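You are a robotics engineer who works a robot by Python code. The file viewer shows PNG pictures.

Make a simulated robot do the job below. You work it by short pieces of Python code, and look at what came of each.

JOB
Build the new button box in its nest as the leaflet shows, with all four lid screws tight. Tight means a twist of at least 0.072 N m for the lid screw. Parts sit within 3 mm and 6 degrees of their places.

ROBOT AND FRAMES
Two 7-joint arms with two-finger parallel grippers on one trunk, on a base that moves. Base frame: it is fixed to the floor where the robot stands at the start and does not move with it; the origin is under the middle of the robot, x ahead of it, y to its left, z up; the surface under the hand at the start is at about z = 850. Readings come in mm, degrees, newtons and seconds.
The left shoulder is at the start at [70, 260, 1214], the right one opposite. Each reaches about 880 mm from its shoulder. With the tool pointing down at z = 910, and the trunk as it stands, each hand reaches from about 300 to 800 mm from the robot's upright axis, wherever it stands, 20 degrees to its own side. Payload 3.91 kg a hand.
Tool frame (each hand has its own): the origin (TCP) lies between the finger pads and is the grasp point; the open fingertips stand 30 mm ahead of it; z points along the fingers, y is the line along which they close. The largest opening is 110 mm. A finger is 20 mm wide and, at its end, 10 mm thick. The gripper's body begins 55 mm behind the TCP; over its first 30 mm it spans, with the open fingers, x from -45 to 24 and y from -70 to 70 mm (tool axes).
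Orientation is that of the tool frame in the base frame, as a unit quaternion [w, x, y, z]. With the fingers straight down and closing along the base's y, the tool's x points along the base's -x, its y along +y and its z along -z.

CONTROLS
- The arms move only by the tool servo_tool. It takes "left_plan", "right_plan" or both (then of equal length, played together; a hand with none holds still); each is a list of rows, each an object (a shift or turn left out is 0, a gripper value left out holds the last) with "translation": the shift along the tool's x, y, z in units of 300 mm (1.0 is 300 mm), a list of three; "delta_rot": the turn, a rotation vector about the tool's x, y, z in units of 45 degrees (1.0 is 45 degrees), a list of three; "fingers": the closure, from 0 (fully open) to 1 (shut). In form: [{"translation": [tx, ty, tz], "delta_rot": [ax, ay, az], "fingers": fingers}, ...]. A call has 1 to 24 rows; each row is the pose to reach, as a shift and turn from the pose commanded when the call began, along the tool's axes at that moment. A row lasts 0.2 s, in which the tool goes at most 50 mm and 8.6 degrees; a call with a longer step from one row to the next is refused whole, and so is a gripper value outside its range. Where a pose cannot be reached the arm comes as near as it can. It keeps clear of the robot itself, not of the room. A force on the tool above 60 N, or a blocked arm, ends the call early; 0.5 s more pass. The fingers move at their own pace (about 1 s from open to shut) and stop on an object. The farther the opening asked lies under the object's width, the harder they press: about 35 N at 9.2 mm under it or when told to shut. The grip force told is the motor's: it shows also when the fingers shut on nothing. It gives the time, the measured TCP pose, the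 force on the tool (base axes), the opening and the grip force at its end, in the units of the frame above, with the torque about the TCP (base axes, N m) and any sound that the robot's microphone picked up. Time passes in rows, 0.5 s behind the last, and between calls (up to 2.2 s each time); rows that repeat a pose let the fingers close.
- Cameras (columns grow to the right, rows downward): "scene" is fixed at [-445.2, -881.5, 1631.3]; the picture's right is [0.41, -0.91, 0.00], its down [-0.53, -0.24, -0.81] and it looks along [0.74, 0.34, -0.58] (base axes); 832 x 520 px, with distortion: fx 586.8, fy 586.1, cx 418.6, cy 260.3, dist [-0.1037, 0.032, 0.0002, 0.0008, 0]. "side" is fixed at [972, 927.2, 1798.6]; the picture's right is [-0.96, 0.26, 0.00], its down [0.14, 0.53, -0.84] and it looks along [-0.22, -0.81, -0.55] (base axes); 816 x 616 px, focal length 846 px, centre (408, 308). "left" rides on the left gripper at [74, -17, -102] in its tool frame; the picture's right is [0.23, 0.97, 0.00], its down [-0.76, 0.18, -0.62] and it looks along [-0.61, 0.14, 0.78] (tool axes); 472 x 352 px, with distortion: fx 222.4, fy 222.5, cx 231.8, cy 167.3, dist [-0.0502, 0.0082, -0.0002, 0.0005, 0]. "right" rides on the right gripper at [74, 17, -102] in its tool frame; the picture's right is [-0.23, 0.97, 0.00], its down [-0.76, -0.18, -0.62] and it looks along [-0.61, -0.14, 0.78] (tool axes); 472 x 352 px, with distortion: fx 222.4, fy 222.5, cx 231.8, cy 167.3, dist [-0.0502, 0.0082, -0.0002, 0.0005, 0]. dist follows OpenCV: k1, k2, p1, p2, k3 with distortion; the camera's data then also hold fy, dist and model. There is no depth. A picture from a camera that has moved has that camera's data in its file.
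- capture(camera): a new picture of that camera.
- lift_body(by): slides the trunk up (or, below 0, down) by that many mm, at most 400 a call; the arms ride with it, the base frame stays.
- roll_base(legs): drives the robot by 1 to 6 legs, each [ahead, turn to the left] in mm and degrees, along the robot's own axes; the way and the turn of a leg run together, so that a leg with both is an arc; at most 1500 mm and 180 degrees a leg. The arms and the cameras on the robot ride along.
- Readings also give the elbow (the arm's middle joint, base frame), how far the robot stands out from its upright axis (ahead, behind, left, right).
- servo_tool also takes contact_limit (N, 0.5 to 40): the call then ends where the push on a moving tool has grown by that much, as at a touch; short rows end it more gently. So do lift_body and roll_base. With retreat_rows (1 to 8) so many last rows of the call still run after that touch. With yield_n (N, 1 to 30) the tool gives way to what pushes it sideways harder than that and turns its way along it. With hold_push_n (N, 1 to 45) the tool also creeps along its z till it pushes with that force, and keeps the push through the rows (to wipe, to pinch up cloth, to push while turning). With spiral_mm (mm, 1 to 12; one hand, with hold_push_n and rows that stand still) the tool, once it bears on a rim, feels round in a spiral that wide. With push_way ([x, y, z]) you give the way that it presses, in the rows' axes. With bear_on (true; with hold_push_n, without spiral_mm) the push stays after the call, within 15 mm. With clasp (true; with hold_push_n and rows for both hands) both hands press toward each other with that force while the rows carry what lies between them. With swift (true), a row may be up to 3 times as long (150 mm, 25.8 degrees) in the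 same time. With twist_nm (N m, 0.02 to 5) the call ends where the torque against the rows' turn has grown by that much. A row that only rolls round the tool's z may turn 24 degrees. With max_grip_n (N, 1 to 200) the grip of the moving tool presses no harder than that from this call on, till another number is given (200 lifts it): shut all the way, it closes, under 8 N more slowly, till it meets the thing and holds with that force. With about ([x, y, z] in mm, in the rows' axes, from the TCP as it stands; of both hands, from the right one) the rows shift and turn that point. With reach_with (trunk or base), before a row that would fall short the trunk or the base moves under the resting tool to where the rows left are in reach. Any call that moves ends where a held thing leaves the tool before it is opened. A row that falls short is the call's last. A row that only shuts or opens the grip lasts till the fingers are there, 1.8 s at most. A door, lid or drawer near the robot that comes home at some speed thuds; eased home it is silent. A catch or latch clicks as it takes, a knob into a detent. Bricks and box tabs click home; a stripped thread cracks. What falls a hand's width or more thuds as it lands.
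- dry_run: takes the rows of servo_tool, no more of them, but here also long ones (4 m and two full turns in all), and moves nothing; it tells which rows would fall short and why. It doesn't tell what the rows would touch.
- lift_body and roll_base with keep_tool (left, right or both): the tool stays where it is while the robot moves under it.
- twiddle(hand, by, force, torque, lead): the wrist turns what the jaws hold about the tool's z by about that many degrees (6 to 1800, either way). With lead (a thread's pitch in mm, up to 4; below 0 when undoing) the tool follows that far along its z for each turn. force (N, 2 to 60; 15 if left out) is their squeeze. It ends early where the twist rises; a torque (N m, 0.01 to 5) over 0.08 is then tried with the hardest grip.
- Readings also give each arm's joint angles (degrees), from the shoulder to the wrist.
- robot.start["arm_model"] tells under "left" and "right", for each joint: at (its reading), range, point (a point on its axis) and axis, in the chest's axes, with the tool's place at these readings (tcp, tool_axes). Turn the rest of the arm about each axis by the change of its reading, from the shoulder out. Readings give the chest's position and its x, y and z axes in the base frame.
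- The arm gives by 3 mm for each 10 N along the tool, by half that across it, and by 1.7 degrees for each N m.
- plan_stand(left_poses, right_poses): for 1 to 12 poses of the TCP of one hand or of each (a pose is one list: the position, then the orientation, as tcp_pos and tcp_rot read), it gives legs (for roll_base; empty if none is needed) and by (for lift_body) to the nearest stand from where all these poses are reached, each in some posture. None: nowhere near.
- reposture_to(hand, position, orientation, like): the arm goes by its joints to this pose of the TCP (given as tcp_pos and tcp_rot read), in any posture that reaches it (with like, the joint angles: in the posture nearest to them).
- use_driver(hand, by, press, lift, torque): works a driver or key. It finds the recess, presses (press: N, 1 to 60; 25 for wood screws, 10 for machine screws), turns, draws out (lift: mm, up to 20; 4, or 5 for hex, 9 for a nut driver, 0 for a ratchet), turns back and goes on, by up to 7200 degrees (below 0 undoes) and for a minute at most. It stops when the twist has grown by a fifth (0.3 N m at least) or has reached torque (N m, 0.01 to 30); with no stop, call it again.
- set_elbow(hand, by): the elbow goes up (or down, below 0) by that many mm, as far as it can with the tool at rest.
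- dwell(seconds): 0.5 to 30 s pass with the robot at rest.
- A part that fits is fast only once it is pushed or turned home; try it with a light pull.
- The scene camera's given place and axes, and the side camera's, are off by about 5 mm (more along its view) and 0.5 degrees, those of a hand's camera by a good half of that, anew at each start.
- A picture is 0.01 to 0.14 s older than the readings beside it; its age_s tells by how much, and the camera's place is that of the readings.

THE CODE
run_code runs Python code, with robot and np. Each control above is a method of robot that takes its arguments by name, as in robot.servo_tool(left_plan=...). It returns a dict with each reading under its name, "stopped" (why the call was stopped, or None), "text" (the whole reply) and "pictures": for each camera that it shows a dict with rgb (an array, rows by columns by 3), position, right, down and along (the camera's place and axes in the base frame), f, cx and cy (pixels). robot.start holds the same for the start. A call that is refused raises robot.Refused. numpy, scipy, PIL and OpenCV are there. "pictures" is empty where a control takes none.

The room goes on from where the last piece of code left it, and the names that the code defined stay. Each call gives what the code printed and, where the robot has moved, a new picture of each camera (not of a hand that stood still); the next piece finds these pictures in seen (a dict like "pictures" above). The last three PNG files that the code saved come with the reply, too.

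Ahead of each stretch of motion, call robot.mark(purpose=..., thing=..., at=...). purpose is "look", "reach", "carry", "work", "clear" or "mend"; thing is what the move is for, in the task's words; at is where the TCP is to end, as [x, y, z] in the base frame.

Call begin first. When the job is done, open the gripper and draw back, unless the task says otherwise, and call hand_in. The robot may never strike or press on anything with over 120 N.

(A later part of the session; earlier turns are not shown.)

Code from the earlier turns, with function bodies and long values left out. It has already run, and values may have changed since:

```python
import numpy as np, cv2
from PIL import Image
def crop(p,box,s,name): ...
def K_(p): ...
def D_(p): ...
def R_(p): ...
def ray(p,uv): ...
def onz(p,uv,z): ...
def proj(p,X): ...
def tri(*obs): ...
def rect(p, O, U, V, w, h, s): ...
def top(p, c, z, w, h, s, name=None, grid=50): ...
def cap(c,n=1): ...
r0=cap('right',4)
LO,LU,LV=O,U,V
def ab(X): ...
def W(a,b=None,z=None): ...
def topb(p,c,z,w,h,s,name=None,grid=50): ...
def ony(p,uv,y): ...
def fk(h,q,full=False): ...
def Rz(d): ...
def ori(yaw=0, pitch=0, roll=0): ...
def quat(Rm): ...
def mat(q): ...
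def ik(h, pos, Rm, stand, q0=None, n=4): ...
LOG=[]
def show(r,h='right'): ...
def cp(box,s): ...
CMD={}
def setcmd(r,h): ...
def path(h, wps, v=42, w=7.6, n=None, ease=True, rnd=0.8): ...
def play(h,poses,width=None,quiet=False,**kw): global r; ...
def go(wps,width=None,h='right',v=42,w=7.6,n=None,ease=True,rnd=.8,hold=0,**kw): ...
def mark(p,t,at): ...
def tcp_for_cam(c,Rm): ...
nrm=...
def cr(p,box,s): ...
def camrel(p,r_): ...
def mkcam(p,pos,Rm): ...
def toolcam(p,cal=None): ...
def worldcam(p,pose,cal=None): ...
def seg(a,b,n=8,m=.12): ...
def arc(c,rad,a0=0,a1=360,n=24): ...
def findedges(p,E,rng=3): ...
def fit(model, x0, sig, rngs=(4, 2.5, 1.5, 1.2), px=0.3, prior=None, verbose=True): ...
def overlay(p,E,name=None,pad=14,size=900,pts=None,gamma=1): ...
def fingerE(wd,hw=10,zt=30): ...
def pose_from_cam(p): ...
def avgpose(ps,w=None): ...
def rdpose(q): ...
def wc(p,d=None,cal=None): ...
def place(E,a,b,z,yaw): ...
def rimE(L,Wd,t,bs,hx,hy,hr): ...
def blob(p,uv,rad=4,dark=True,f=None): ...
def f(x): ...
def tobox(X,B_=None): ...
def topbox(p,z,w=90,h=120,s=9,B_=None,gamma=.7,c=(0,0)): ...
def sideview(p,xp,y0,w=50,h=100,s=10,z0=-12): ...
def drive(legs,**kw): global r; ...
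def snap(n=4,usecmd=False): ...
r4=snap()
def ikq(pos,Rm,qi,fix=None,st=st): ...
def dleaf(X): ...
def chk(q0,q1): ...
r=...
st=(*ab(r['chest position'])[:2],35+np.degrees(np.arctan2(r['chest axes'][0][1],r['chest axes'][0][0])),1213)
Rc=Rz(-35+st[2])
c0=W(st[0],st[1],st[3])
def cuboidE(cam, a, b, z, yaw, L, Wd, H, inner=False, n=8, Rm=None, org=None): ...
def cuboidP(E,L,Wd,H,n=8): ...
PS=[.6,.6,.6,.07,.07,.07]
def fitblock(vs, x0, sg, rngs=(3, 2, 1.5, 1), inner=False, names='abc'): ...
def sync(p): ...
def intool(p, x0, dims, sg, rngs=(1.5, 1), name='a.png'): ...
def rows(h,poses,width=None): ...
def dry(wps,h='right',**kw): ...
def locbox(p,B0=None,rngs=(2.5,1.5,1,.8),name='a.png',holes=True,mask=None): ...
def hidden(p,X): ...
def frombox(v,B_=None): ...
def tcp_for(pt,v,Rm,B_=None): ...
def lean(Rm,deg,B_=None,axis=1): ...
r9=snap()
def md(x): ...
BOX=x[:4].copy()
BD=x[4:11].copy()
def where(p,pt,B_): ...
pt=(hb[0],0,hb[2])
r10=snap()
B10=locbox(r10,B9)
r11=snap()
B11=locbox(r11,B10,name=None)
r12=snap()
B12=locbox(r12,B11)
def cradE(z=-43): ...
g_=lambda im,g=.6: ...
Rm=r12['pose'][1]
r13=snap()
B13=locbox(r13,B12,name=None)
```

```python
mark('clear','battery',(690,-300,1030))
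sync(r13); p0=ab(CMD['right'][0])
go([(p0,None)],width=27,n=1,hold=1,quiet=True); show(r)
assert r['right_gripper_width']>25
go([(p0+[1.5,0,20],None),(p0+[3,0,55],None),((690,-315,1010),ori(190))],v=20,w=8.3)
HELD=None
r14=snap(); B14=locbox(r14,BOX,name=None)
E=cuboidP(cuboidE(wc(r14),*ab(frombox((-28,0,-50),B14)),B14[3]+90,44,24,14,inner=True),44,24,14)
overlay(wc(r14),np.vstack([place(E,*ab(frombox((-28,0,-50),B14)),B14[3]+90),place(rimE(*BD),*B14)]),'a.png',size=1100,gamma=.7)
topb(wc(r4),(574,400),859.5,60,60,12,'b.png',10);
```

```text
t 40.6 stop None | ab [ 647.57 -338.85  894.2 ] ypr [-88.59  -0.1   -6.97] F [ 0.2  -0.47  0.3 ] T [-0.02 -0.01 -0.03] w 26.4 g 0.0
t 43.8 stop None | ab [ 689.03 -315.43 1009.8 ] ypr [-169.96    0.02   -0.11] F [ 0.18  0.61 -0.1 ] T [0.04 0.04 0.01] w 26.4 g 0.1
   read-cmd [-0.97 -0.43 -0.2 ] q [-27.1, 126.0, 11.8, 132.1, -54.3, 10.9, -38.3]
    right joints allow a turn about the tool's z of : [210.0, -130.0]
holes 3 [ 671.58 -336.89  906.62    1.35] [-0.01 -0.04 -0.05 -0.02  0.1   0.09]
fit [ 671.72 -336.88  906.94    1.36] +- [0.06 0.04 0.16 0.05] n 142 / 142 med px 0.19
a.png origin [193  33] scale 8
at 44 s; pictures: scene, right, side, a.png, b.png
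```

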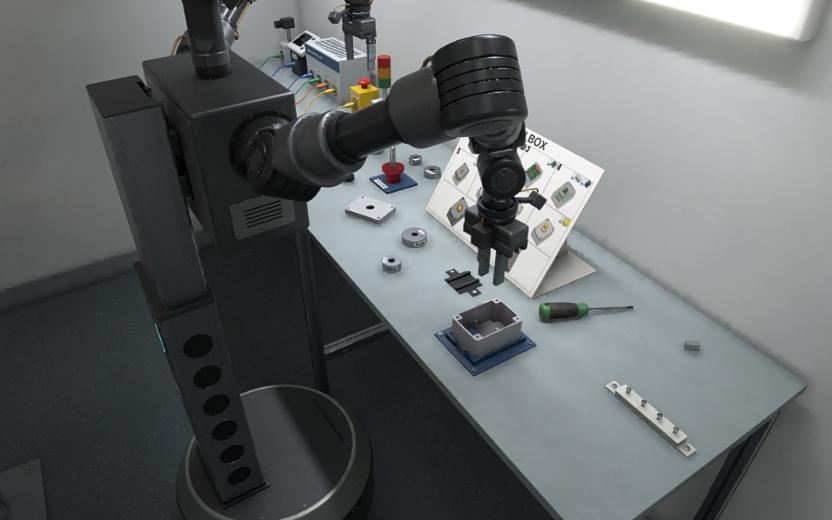

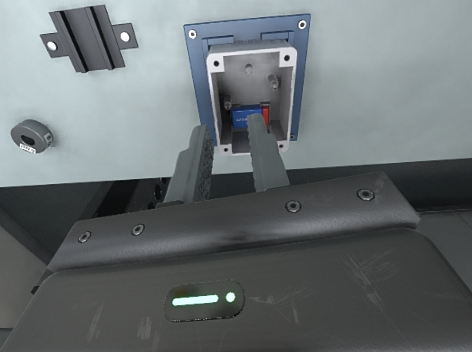

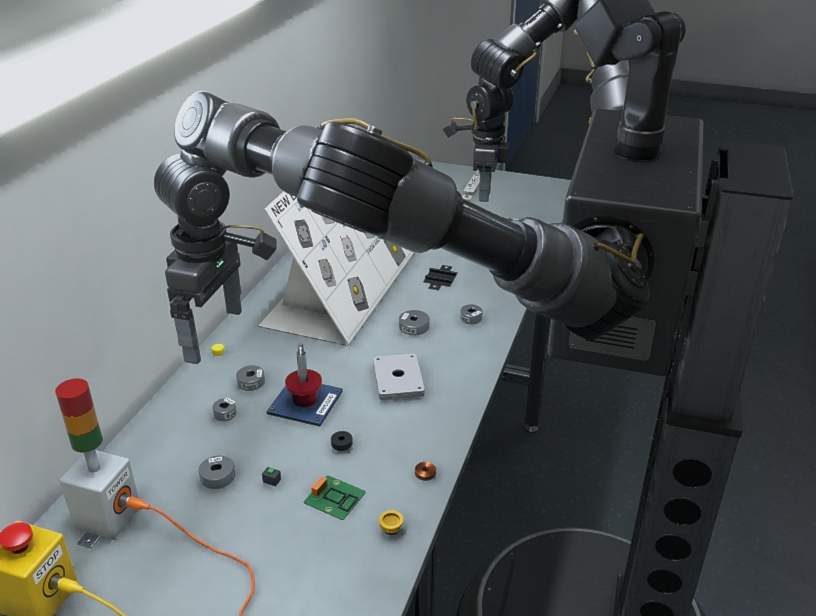

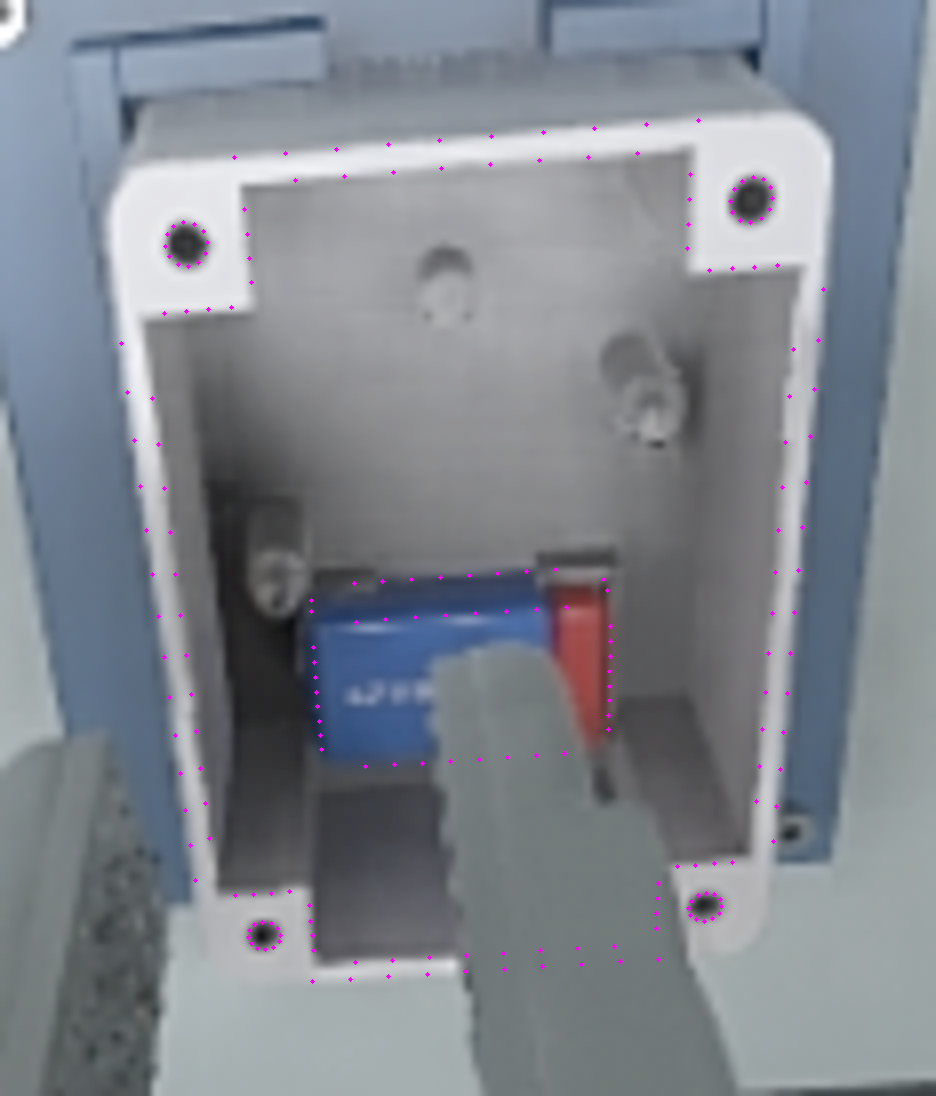

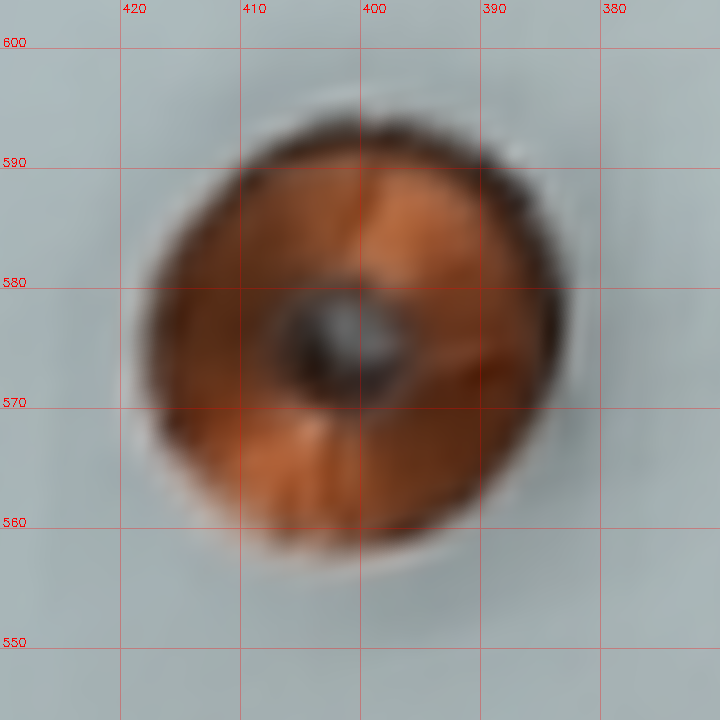

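```python
def stand():
    global st,Rc,c0
    cb=ab(r['chest position']); st=(cb[0],cb[1],35+np.degrees(np.arctan2(r['chest axes'][0][1],r['chest axes'][0][0])),cb[2]); Rc=Rz(-35+st[2]); c0=W(st[0],st[1],st[3]); return st
stand(); q0=np.array(r['right_joint angles']); out=[]
for a in (700,750,800):
  for b in (-260,-180,-100):
    for z in (1050,1090):
      for q3 in (-135,-115,-95):
        e,q1=ikq(W(a,b,z),ori(120),[140,45,q3,130,-70,20,20],(2,q3),st)
        if e<1 and q1[3]<140 and q1[4]>-80: out.append((*chk(q0,q1),a,b,z,*q1))
out=np.array(sorted(out)); print(out[:10].round(0))
mark('reach','copper coil',(574,400,886))
for o in out[:10]:
    if o[2]<55 or o[1]>40: continue
    try:
        r=robot.reposture_to(hand='right',position=[float(v) for v in W(o[3:6])],orientation=quat(ori(120)),like=[float(v) for v in o[6:]]); LOG.append(r); setcmd(r,'right'); show(r); print(r['right_joint angles']); break
    except robot.Refused as ex: print('refused',o[3:6],ex)
```

```text
[[  71.   46.  143.  700. -100. 1050.  126.   34. -115.  138.  -66.   17.   74.]
 [  73.   29.  156.  700. -100. 1090.  132.   34. -115.  136.  -65.   24.   73.]
 [  80.   45.  143.  700. -180. 1050.  126.   49. -115.  139.  -75.   17.   61.]
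 [  83.   27.  160.  700. -180. 1090.  133.   48. -115.  137.  -75.   25.   60.]
 [  85.   58.   99.  750. -100. 1050.  123.   34. -115.  126.  -69.   18.   64.]
 [  86.   43.  119.  750. -100. 1090.  129.   33. -115.  125.  -70.   24.   63.]
 [  89.   57.   99.  750. -180. 1050.  123.   46. -115.  127.  -76.   18.   51.]
 [  89.   42.  118.  750. -180. 1090.  129.   46. -115.  126.  -78.   24.   50.]
 [  90.   47.  143.  700. -100. 1050.  138.   27. -135.  137.  -48.   16.   73.]
 [  92.   32.  145.  700. -100. 1090.  144.   27. -135.  136.  -47.   23.   72.]]
t 49.5 stop None | ab [ 700.82 -100.38 1089.7 ] ypr [119.89   0.08   0.08] F [-0.14 -1.2   0.2 ] T [ 0.03 -0.    0.02] w 26.4 g 0.0
[130.4, 34.8, -112.1, 135.9, -67.8, 24.4, 73.0]
at 50 s; pictures: scene, right, side
```

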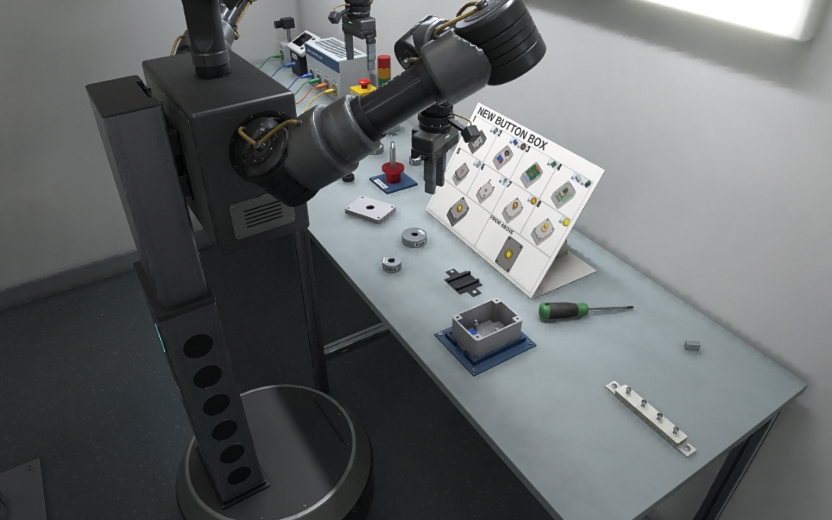

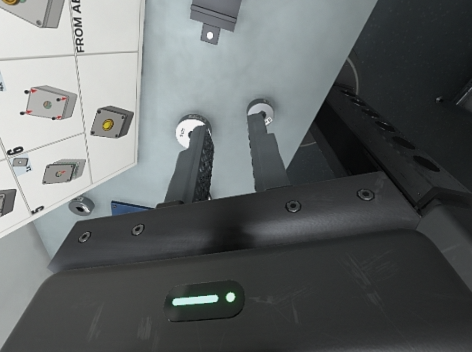

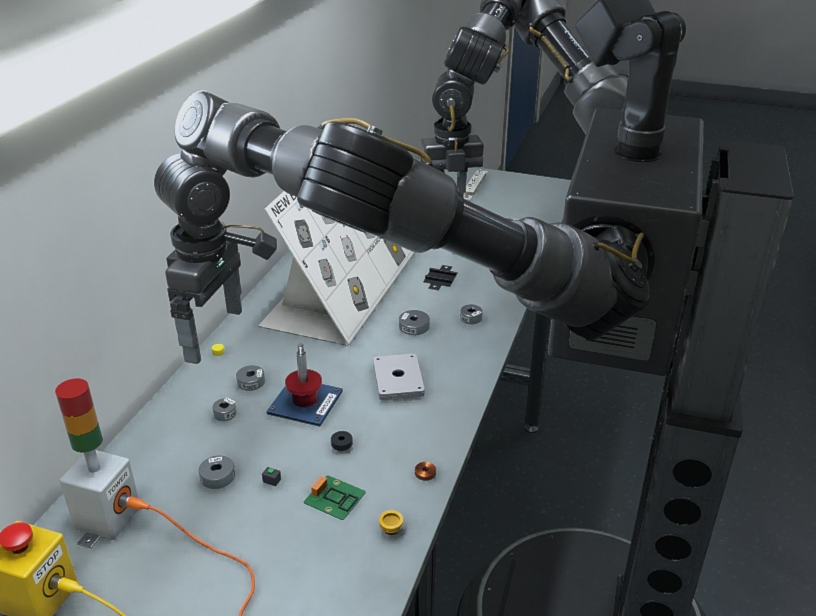

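```python
r15=snap(); Image.fromarray(rect(wc(r15),LO-17*nrm-70*LU+55*LV,LU,LV,300,200,5)).save('b.png')
drive([[0,52]])
wps=[((610,380,1030),ori(130)),((575,401,935),ori(120))]
assert dry(wps+[((575,401,885),None)])
go(wps,width=52)
r16=snap(); topb(wc(r16),(575,401),860,60,60,12,'a.png',10);
```

```text
t 52.6 stop None | ab [ 701.87  297.72 1089.8 ] ypr [172.91   0.17   0.19] F [ 0.66 -0.76 -0.3 ] T [0.02 0.01 0.  ] w 26.4 g 0.0
   chest [ 300.88  101.18 1214.2 ] heading 56.39 left [ 291.58  783.42 1156.4 ]
every row is in reach
t 55.1 stop None | ab [576.68 399.28 937.2 ] ypr [120.06  -0.15  -0.17] F [ 0.57  0.4  -0.7 ] T [0.02 0.01 0.02] w 51.7 g 0.1
   read-cmd [ 1.68 -1.72  2.2 ] q [106.9, 5.3, -115.2, 119.8, -61.6, 3.5, 137.9]
    right joints allow a turn about the tool's z of : [30.0, -310.0]
at 55 s; pictures: scene, right, left, side, b.png, a.png
```

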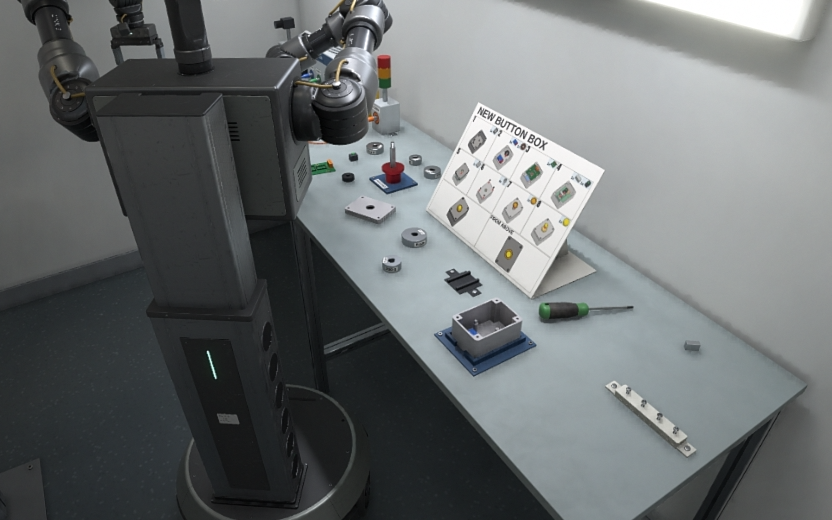

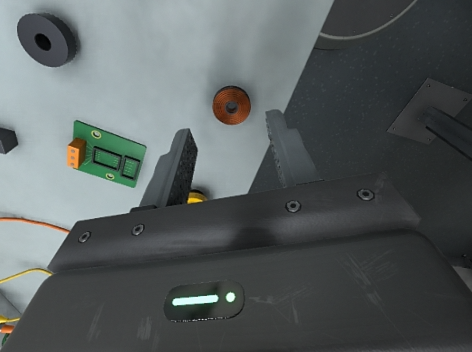

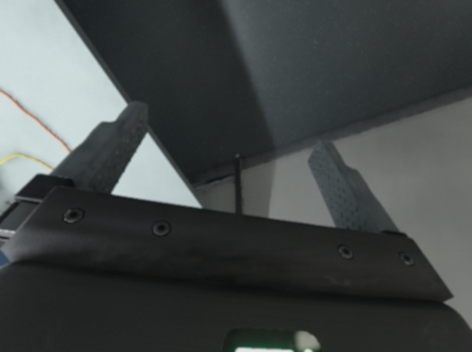

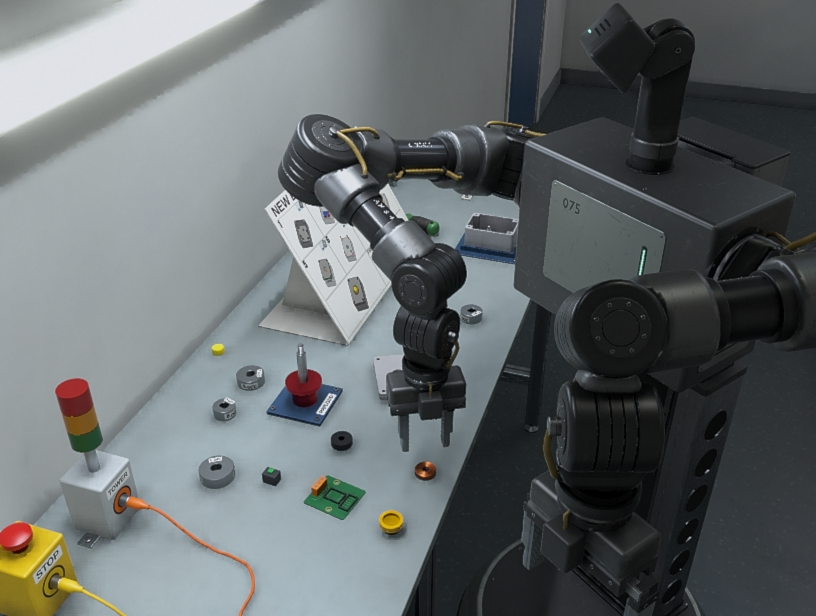

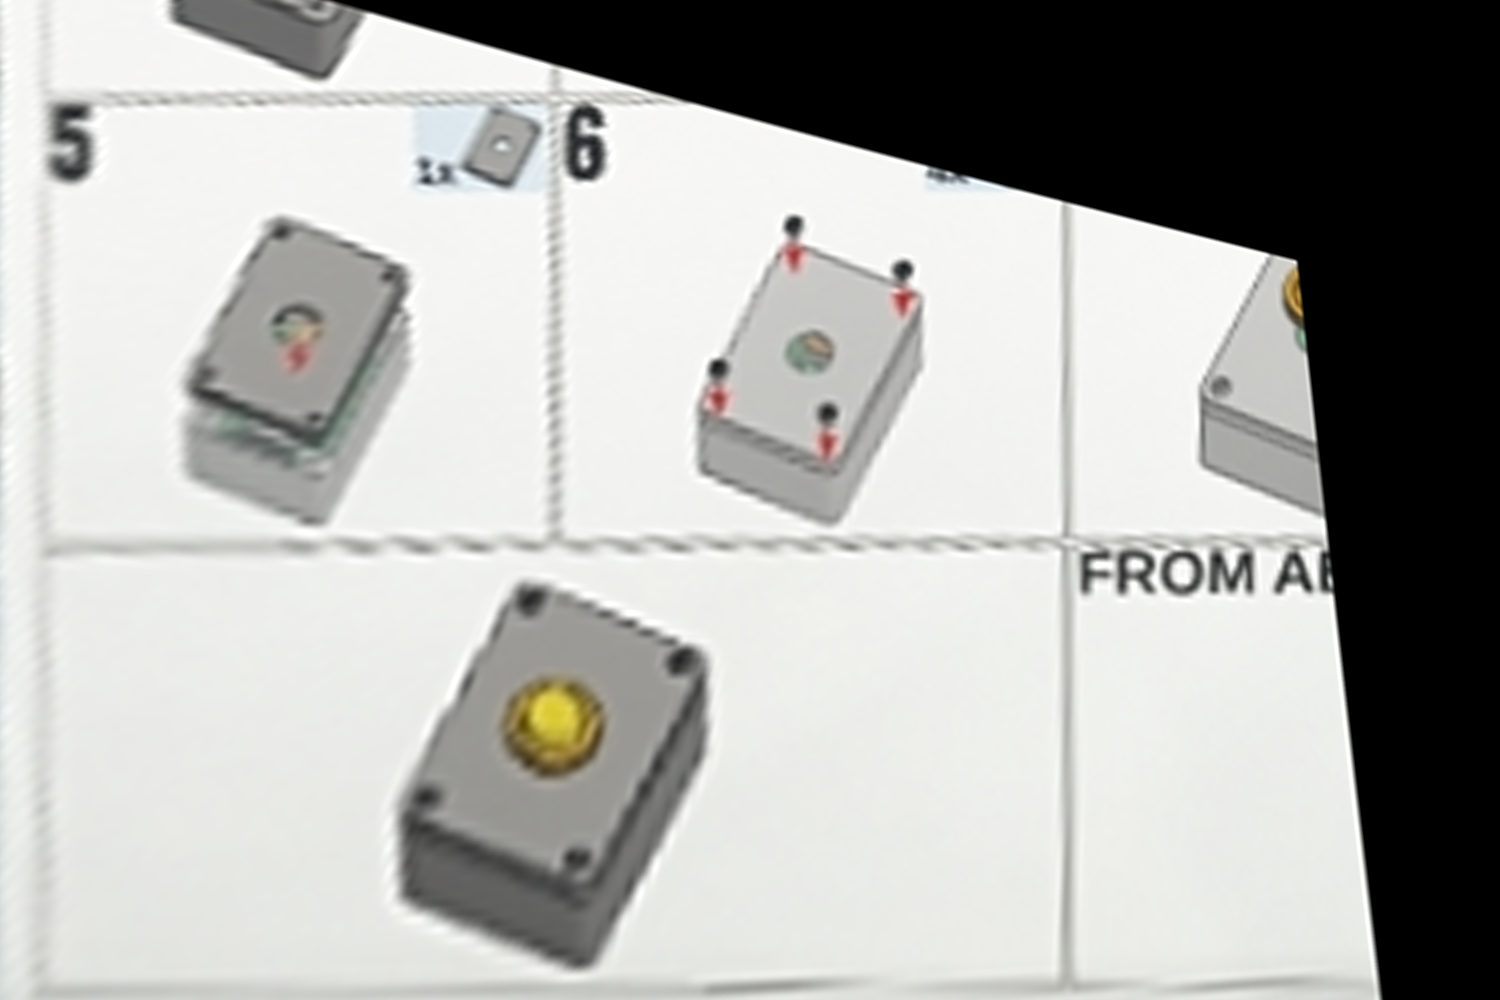

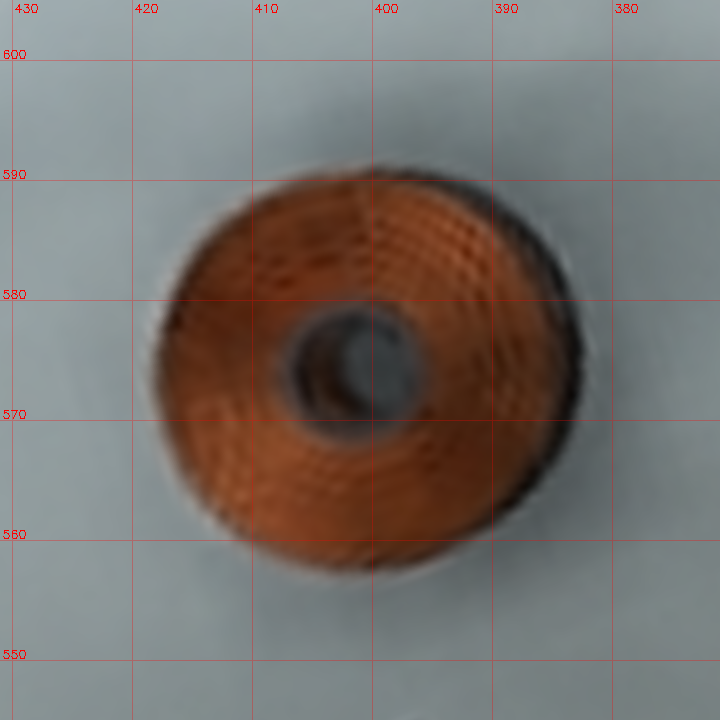

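```python
def cylE(cam,c,R_,H,n=14,rb=None):
    # silhouette of an upright cylinder, c = centre of the underside (world); angles fixed by the camera
    d=np.array(cam['position'])-c; an=np.round(np.degrees(np.arctan2(d[1],d[0]))/5)*5; half=np.round(np.degrees(np.arccos(min(.99,R_/np.hypot(*d[:2]))))/5)*5
    return an,half
def cylP(ah,c,R_,H,n=16,rb=None):
    an,half=ah; return np.vstack([arc(c,R_ if rb is None else rb,an-half+8,an+half-8,n),arc(c+[0,0,H],R_,an+half+5,an+360-half-5,n+4)])
def fitcyl(vs,x0,sg,rngs=(2.5,1.5,1),extra=None):
    k=len(vs)-1; ah=[cylE(wc(p),W(*x0[:3]),x0[3],x0[4]) for p in vs]
    cams=lambda x:[wc(p,x[5+6*i:11+6*i]) for i,p in enumerate(vs[:-1])]+[wc(vs[-1])]
    md=lambda x:[(c,cylP(h_,W(*x[:3]),x[3],x[4])) for c,h_ in zip(cams(x),ah)]
    x=fit(md,np.r_[x0,np.zeros(6*k)],np.r_[sg,np.array(PS*k)*1.5],rngs=rngs)
    Image.fromarray(np.hstack([cv2.resize(overlay(c,E,size=600,pad=8),(500,500)) for c,E in md(x)])).save('a.png'); return x[:5]
CO=fitcyl([r0,r4,r16],[574.2,401.3,850.5,16.6,9.5],[3,3,.6,2,3])
print(ab(r16['pose'][0]))
topb(wc(r16),(685,505),852,110,110,9,'b.png',10);
```

```text
fit [573.75 402.   850.39  16.75   8.17  -0.57   0.68   0.9    0.15   0.04   0.07  -0.22   0.14   0.42   0.02   0.04  -0.  ] +- [0.1  0.25 0.53 0.1  0.38 0.7  0.83 0.77 0.07 0.1  0.08 0.6  0.57 0.81 0.09 0.09 0.1 ] n 107 / 108 med px 0.09
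[575.8  399.55 937.42]
at 55 s; pictures: a.png, b.png
```

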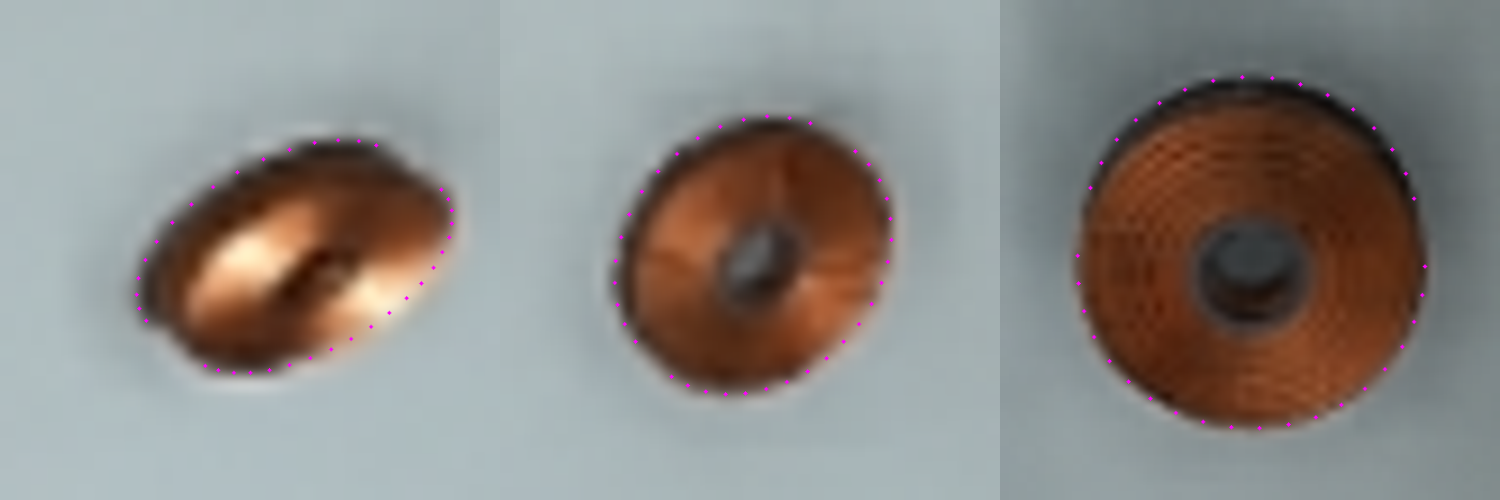

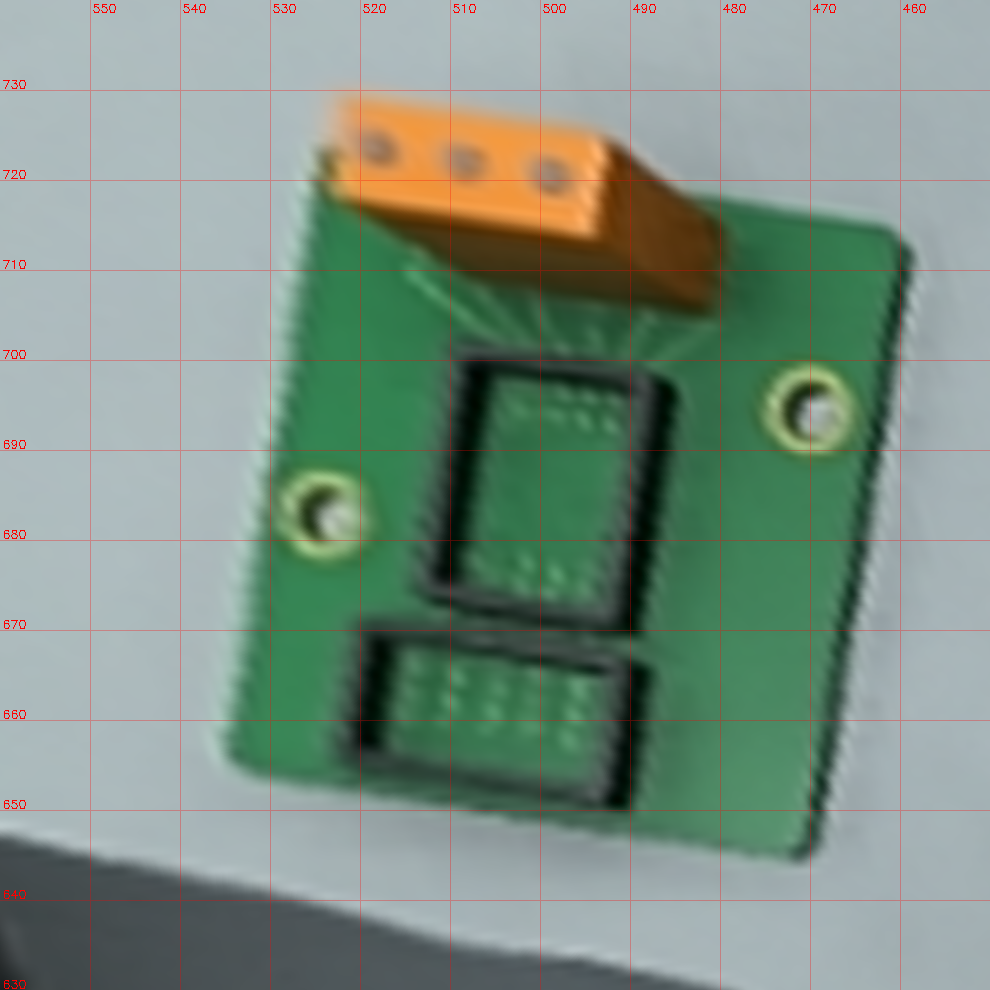

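```python
sync(r16); Rm=ori(120); pt=np.array([.5,0,34.4])
t=ab(W(*CO[:3])-Rm@pt)
go([(t+[0,0,25],Rm),(t,None)],v=18,quiet=True)
r17=snap(); CO2=fitcyl([r0,r4,r16,r17],CO,[3,3,3,.2,.5],rngs=(3,1.5,1))
def totool(p,X): return p['pose'][1].T@(X-p['pose'][0])
print(totool(r17,W(*CO2[:3])),ab(r17['pose'][0]))
```

```text
fit [572.76 402.37 849.95  16.8    7.97  -1.     0.66   0.79   0.13   0.07   0.12  -0.7    0.23   0.54   0.02   0.08  -0.    -0.93   0.26  -0.3    0.     0.02
   0.  ] +- [0.12 0.38 0.72 0.09 0.25 0.7  0.84 0.77 0.07 0.1  0.08 0.6  0.57 0.81 0.09 0.08 0.1  0.18 0.26 0.52 0.1  0.1  0.1 ] n 143 / 144 med px 0.10
[ 1.59  0.63 33.46] [572.73 404.   883.42]
at 56 s; pictures: scene, right, side, a.png
```

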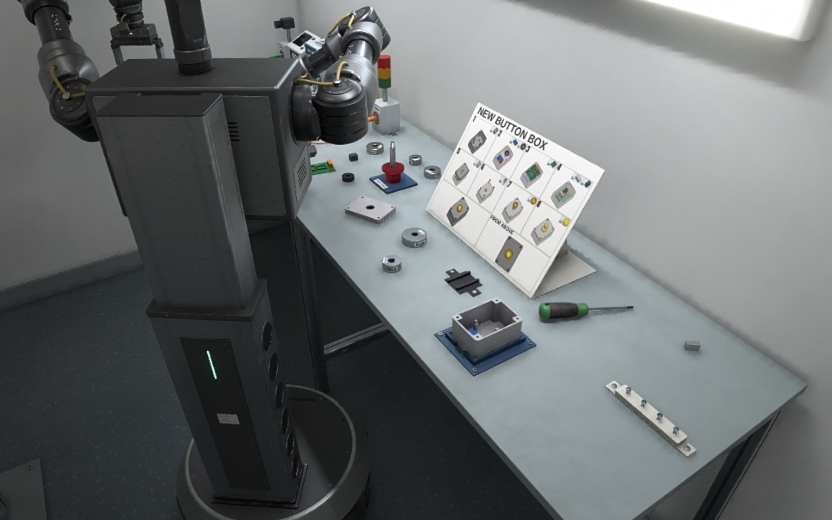

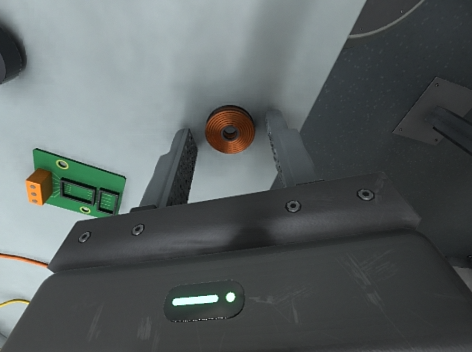

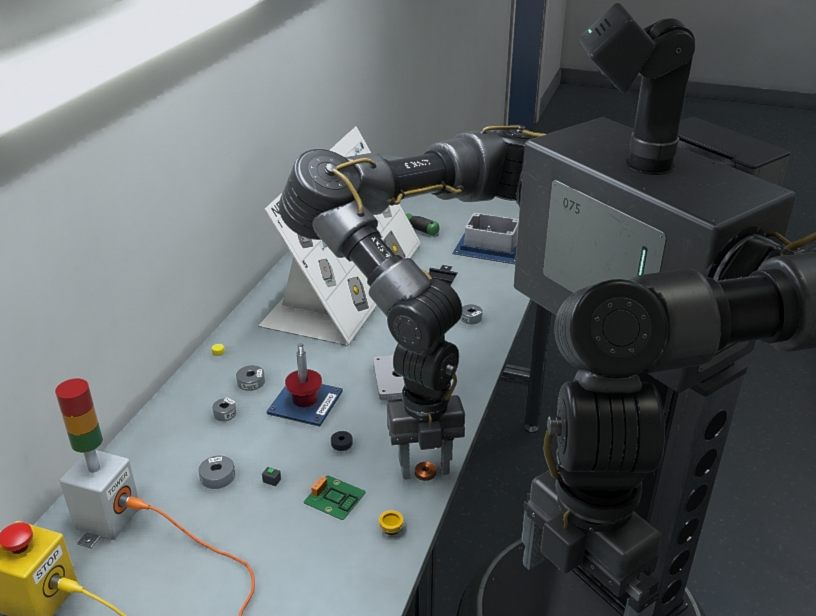

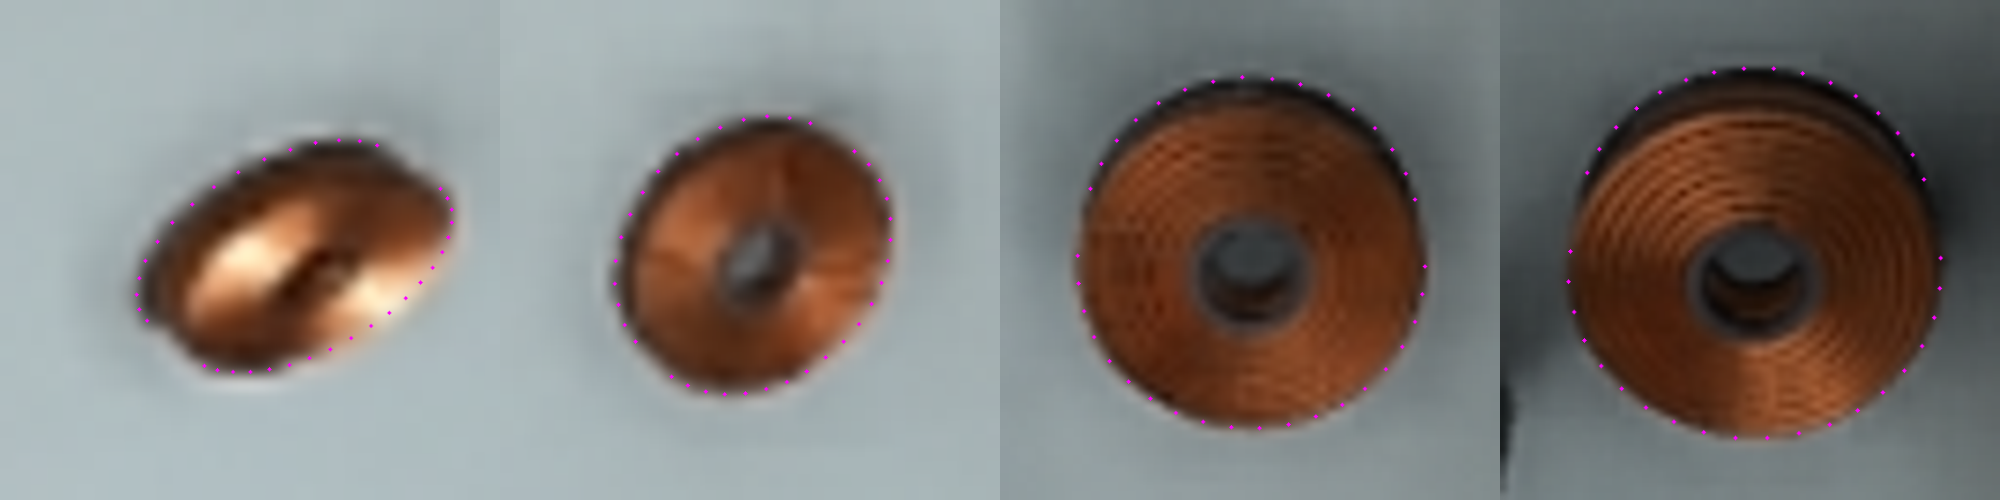

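```python
for hd in (0,-8,-15):
    print(hd,[ik('right',W(*t[:3]),ori(t[3]),(301,100,hd,1213),[115,45,-125,125,-65,10,150-t[3]],1) for t in [(700,-337,900,1),(700,-337,1000,1)]])
sync(r17); Rm=r17['pose'][1]
t=ab(W(*CO2[:3])-Rm@np.array([.7,0,33.7]))
go([(t,None)],width=0,hold=4)
g17=snap(); print(totool(g17,W(*fitcyl([g17],CO2,[3,3,1,.1,.1],rngs=(2,1))[:3])))
assert 30<r['right_gripper_width']<35
mark('carry','copper coil',(700,-337,898))
wps=[(t+[0,0,50],None),((715,300,1065),ori(85))]
assert dry(wps); go(wps,w=8.3)
```

```text
0 [(0.0, array([ 104.,   66., -120.,  120.,  -72.,   -4.,  140.])), (0.0, array([ 128.,   65., -130.,  124.,  -78.,   10.,  144.]))]
-8 [(0.0, array([ 102.,   53., -120.,  113.,  -69.,   -1.,  139.])), (0.0, array([ 121.,   52., -126.,  117.,  -72.,   12.,  142.]))]
-15 [(0.0, array([ 101.,   42., -119.,  106.,  -67.,    2.,  137.])), (0.0, array([ 118.,   41., -124.,  110.,  -69.,   14.,  140.]))]
t 57.8 stop None | ab [572.94 402.52 884.2 ] ypr [119.48   0.31   0.34] F [0.04 0.64 0.9 ] T [0.02 0.   0.  ] w 32.4 g 19.2
   read-cmd [ 0.31 -0.4   0.54] q [100.0, 4.0, -118.3, 115.8, -60.5, -2.5, 135.4]
    left_mean force : [-0.08, 0.06, 0.04]
    right_mean force : [0.03, -0.25, 0.15]
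    right joints allow a turn about the tool's z of : [40.0, -310.0]
fit [573.21 401.33 849.63  16.79   7.96] +- [0.11 0.34 0.64 0.08 0.1 ] n 34 / 36 med px 0.11
[ 1.62 -0.24 34.75]
every row is in reach
t 60.0 stop None | ab [ 714.17  300.72 1064.3 ] ypr [85.16  0.36 -0.04] F [-0.11  0.16 -0.1 ] T [-0.01  0.01 -0.03] w 32.3 g 20.5
   read-cmd [-0.83  0.72 -0.7 ] q [126.3, 35.6, -113.3, 135.1, -68.7, 19.4, 158.4]
    right joints allow a turn about the tool's z of : [10.0, -330.0]
at 60 s; pictures: scene, right, side, a.png
```

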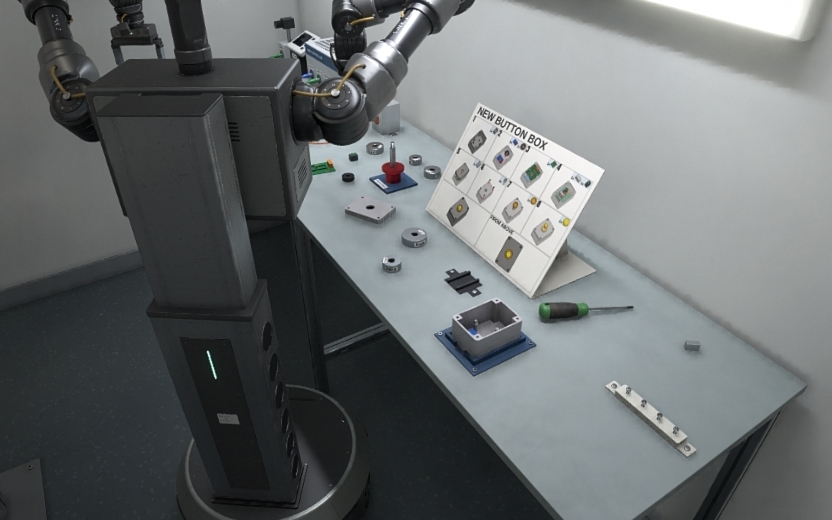

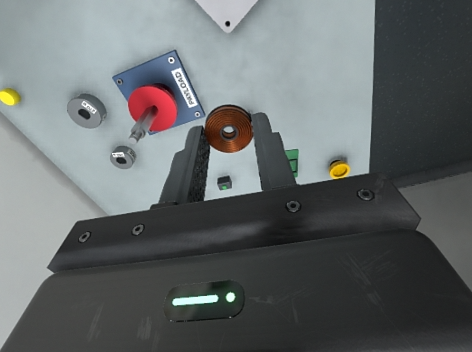

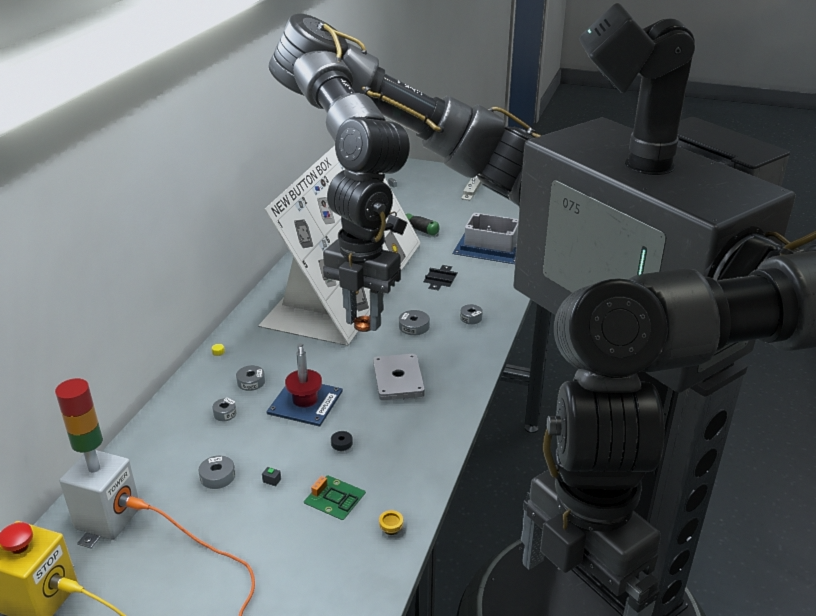

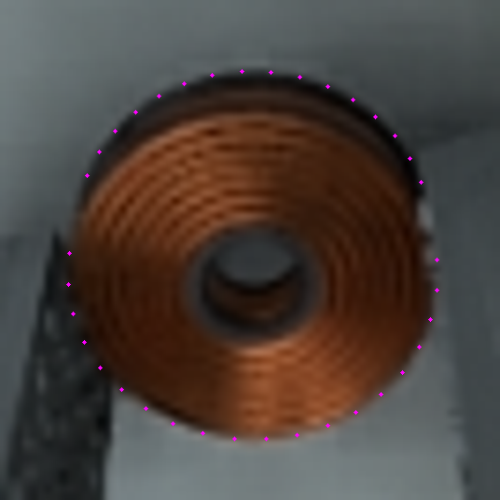

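```python
r18=snap()
drive([[0,-64]])
HELD=((-17,-17,25),(19,17,35))
pt=np.array([1.2,0,34.3]); Rm=lean(ori(BOX[3]),-1.5)
t1=tcp_for((0,0,30),(22,0,35),Rm); t2=tcp_for((0,0,30),(24,0,-12),Rm)
wps=[(t1+[0,20,25],Rm),(t1,Rm),(t2,None)]
assert dry(wps)
ps=path('right',wps[:2]); last=ps[-1]
ps+= [(W(t1+(t2-t1)*k),Rm) for k in (.3,.55,.75,.9,1)]
play('right',ps)
r19=snap(); B19=locbox(r19,BOX); where(r19,pt,B19); where(r19,(0,0,30),B19)
```

```text
t 63.3 stop None | ab [ 664.41 -179.84 1063.9 ] ypr [21.56  0.25 -0.2 ] F [-0.02 -0.5   0.5 ] T [-0.01 -0.01  0.01] w 32.3 g 20.1
   chest [ 301.45  100.72 1213.9 ] heading -7.23 left [ 909.88  412.97 1155.4 ]
every row is in reach
t 66.0 stop None | ab [ 695.94 -336.11  925.8 ] ypr [1.65 1.67 0.02] F [ 0.38 -0.71 -0.4 ] T [-0.01 -0.01  0.03] w 32.3 g 20.4
   read-cmd [0.99 1.01 1.03] q [109.1, 54.7, -124.6, 117.6, -67.4, -0.1, 141.0]
    right joints allow a turn about the tool's z of : [30.0, -310.0]
holes 1 [ 673.14 -337.94  906.83    1.42] [-0.   -0.01]
fit [ 673.23 -337.99  907.04    1.24] +- [0.03 0.03 0.08 0.05] n 98 / 117 med px 0.24
a.png origin [113   0] scale 5
held point in box [ 22.93   0.99 -15.63]
held point in box [ 24.01   1.   -11.3 ]
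at 66 s; pictures: scene, right, left, side, a.png
```

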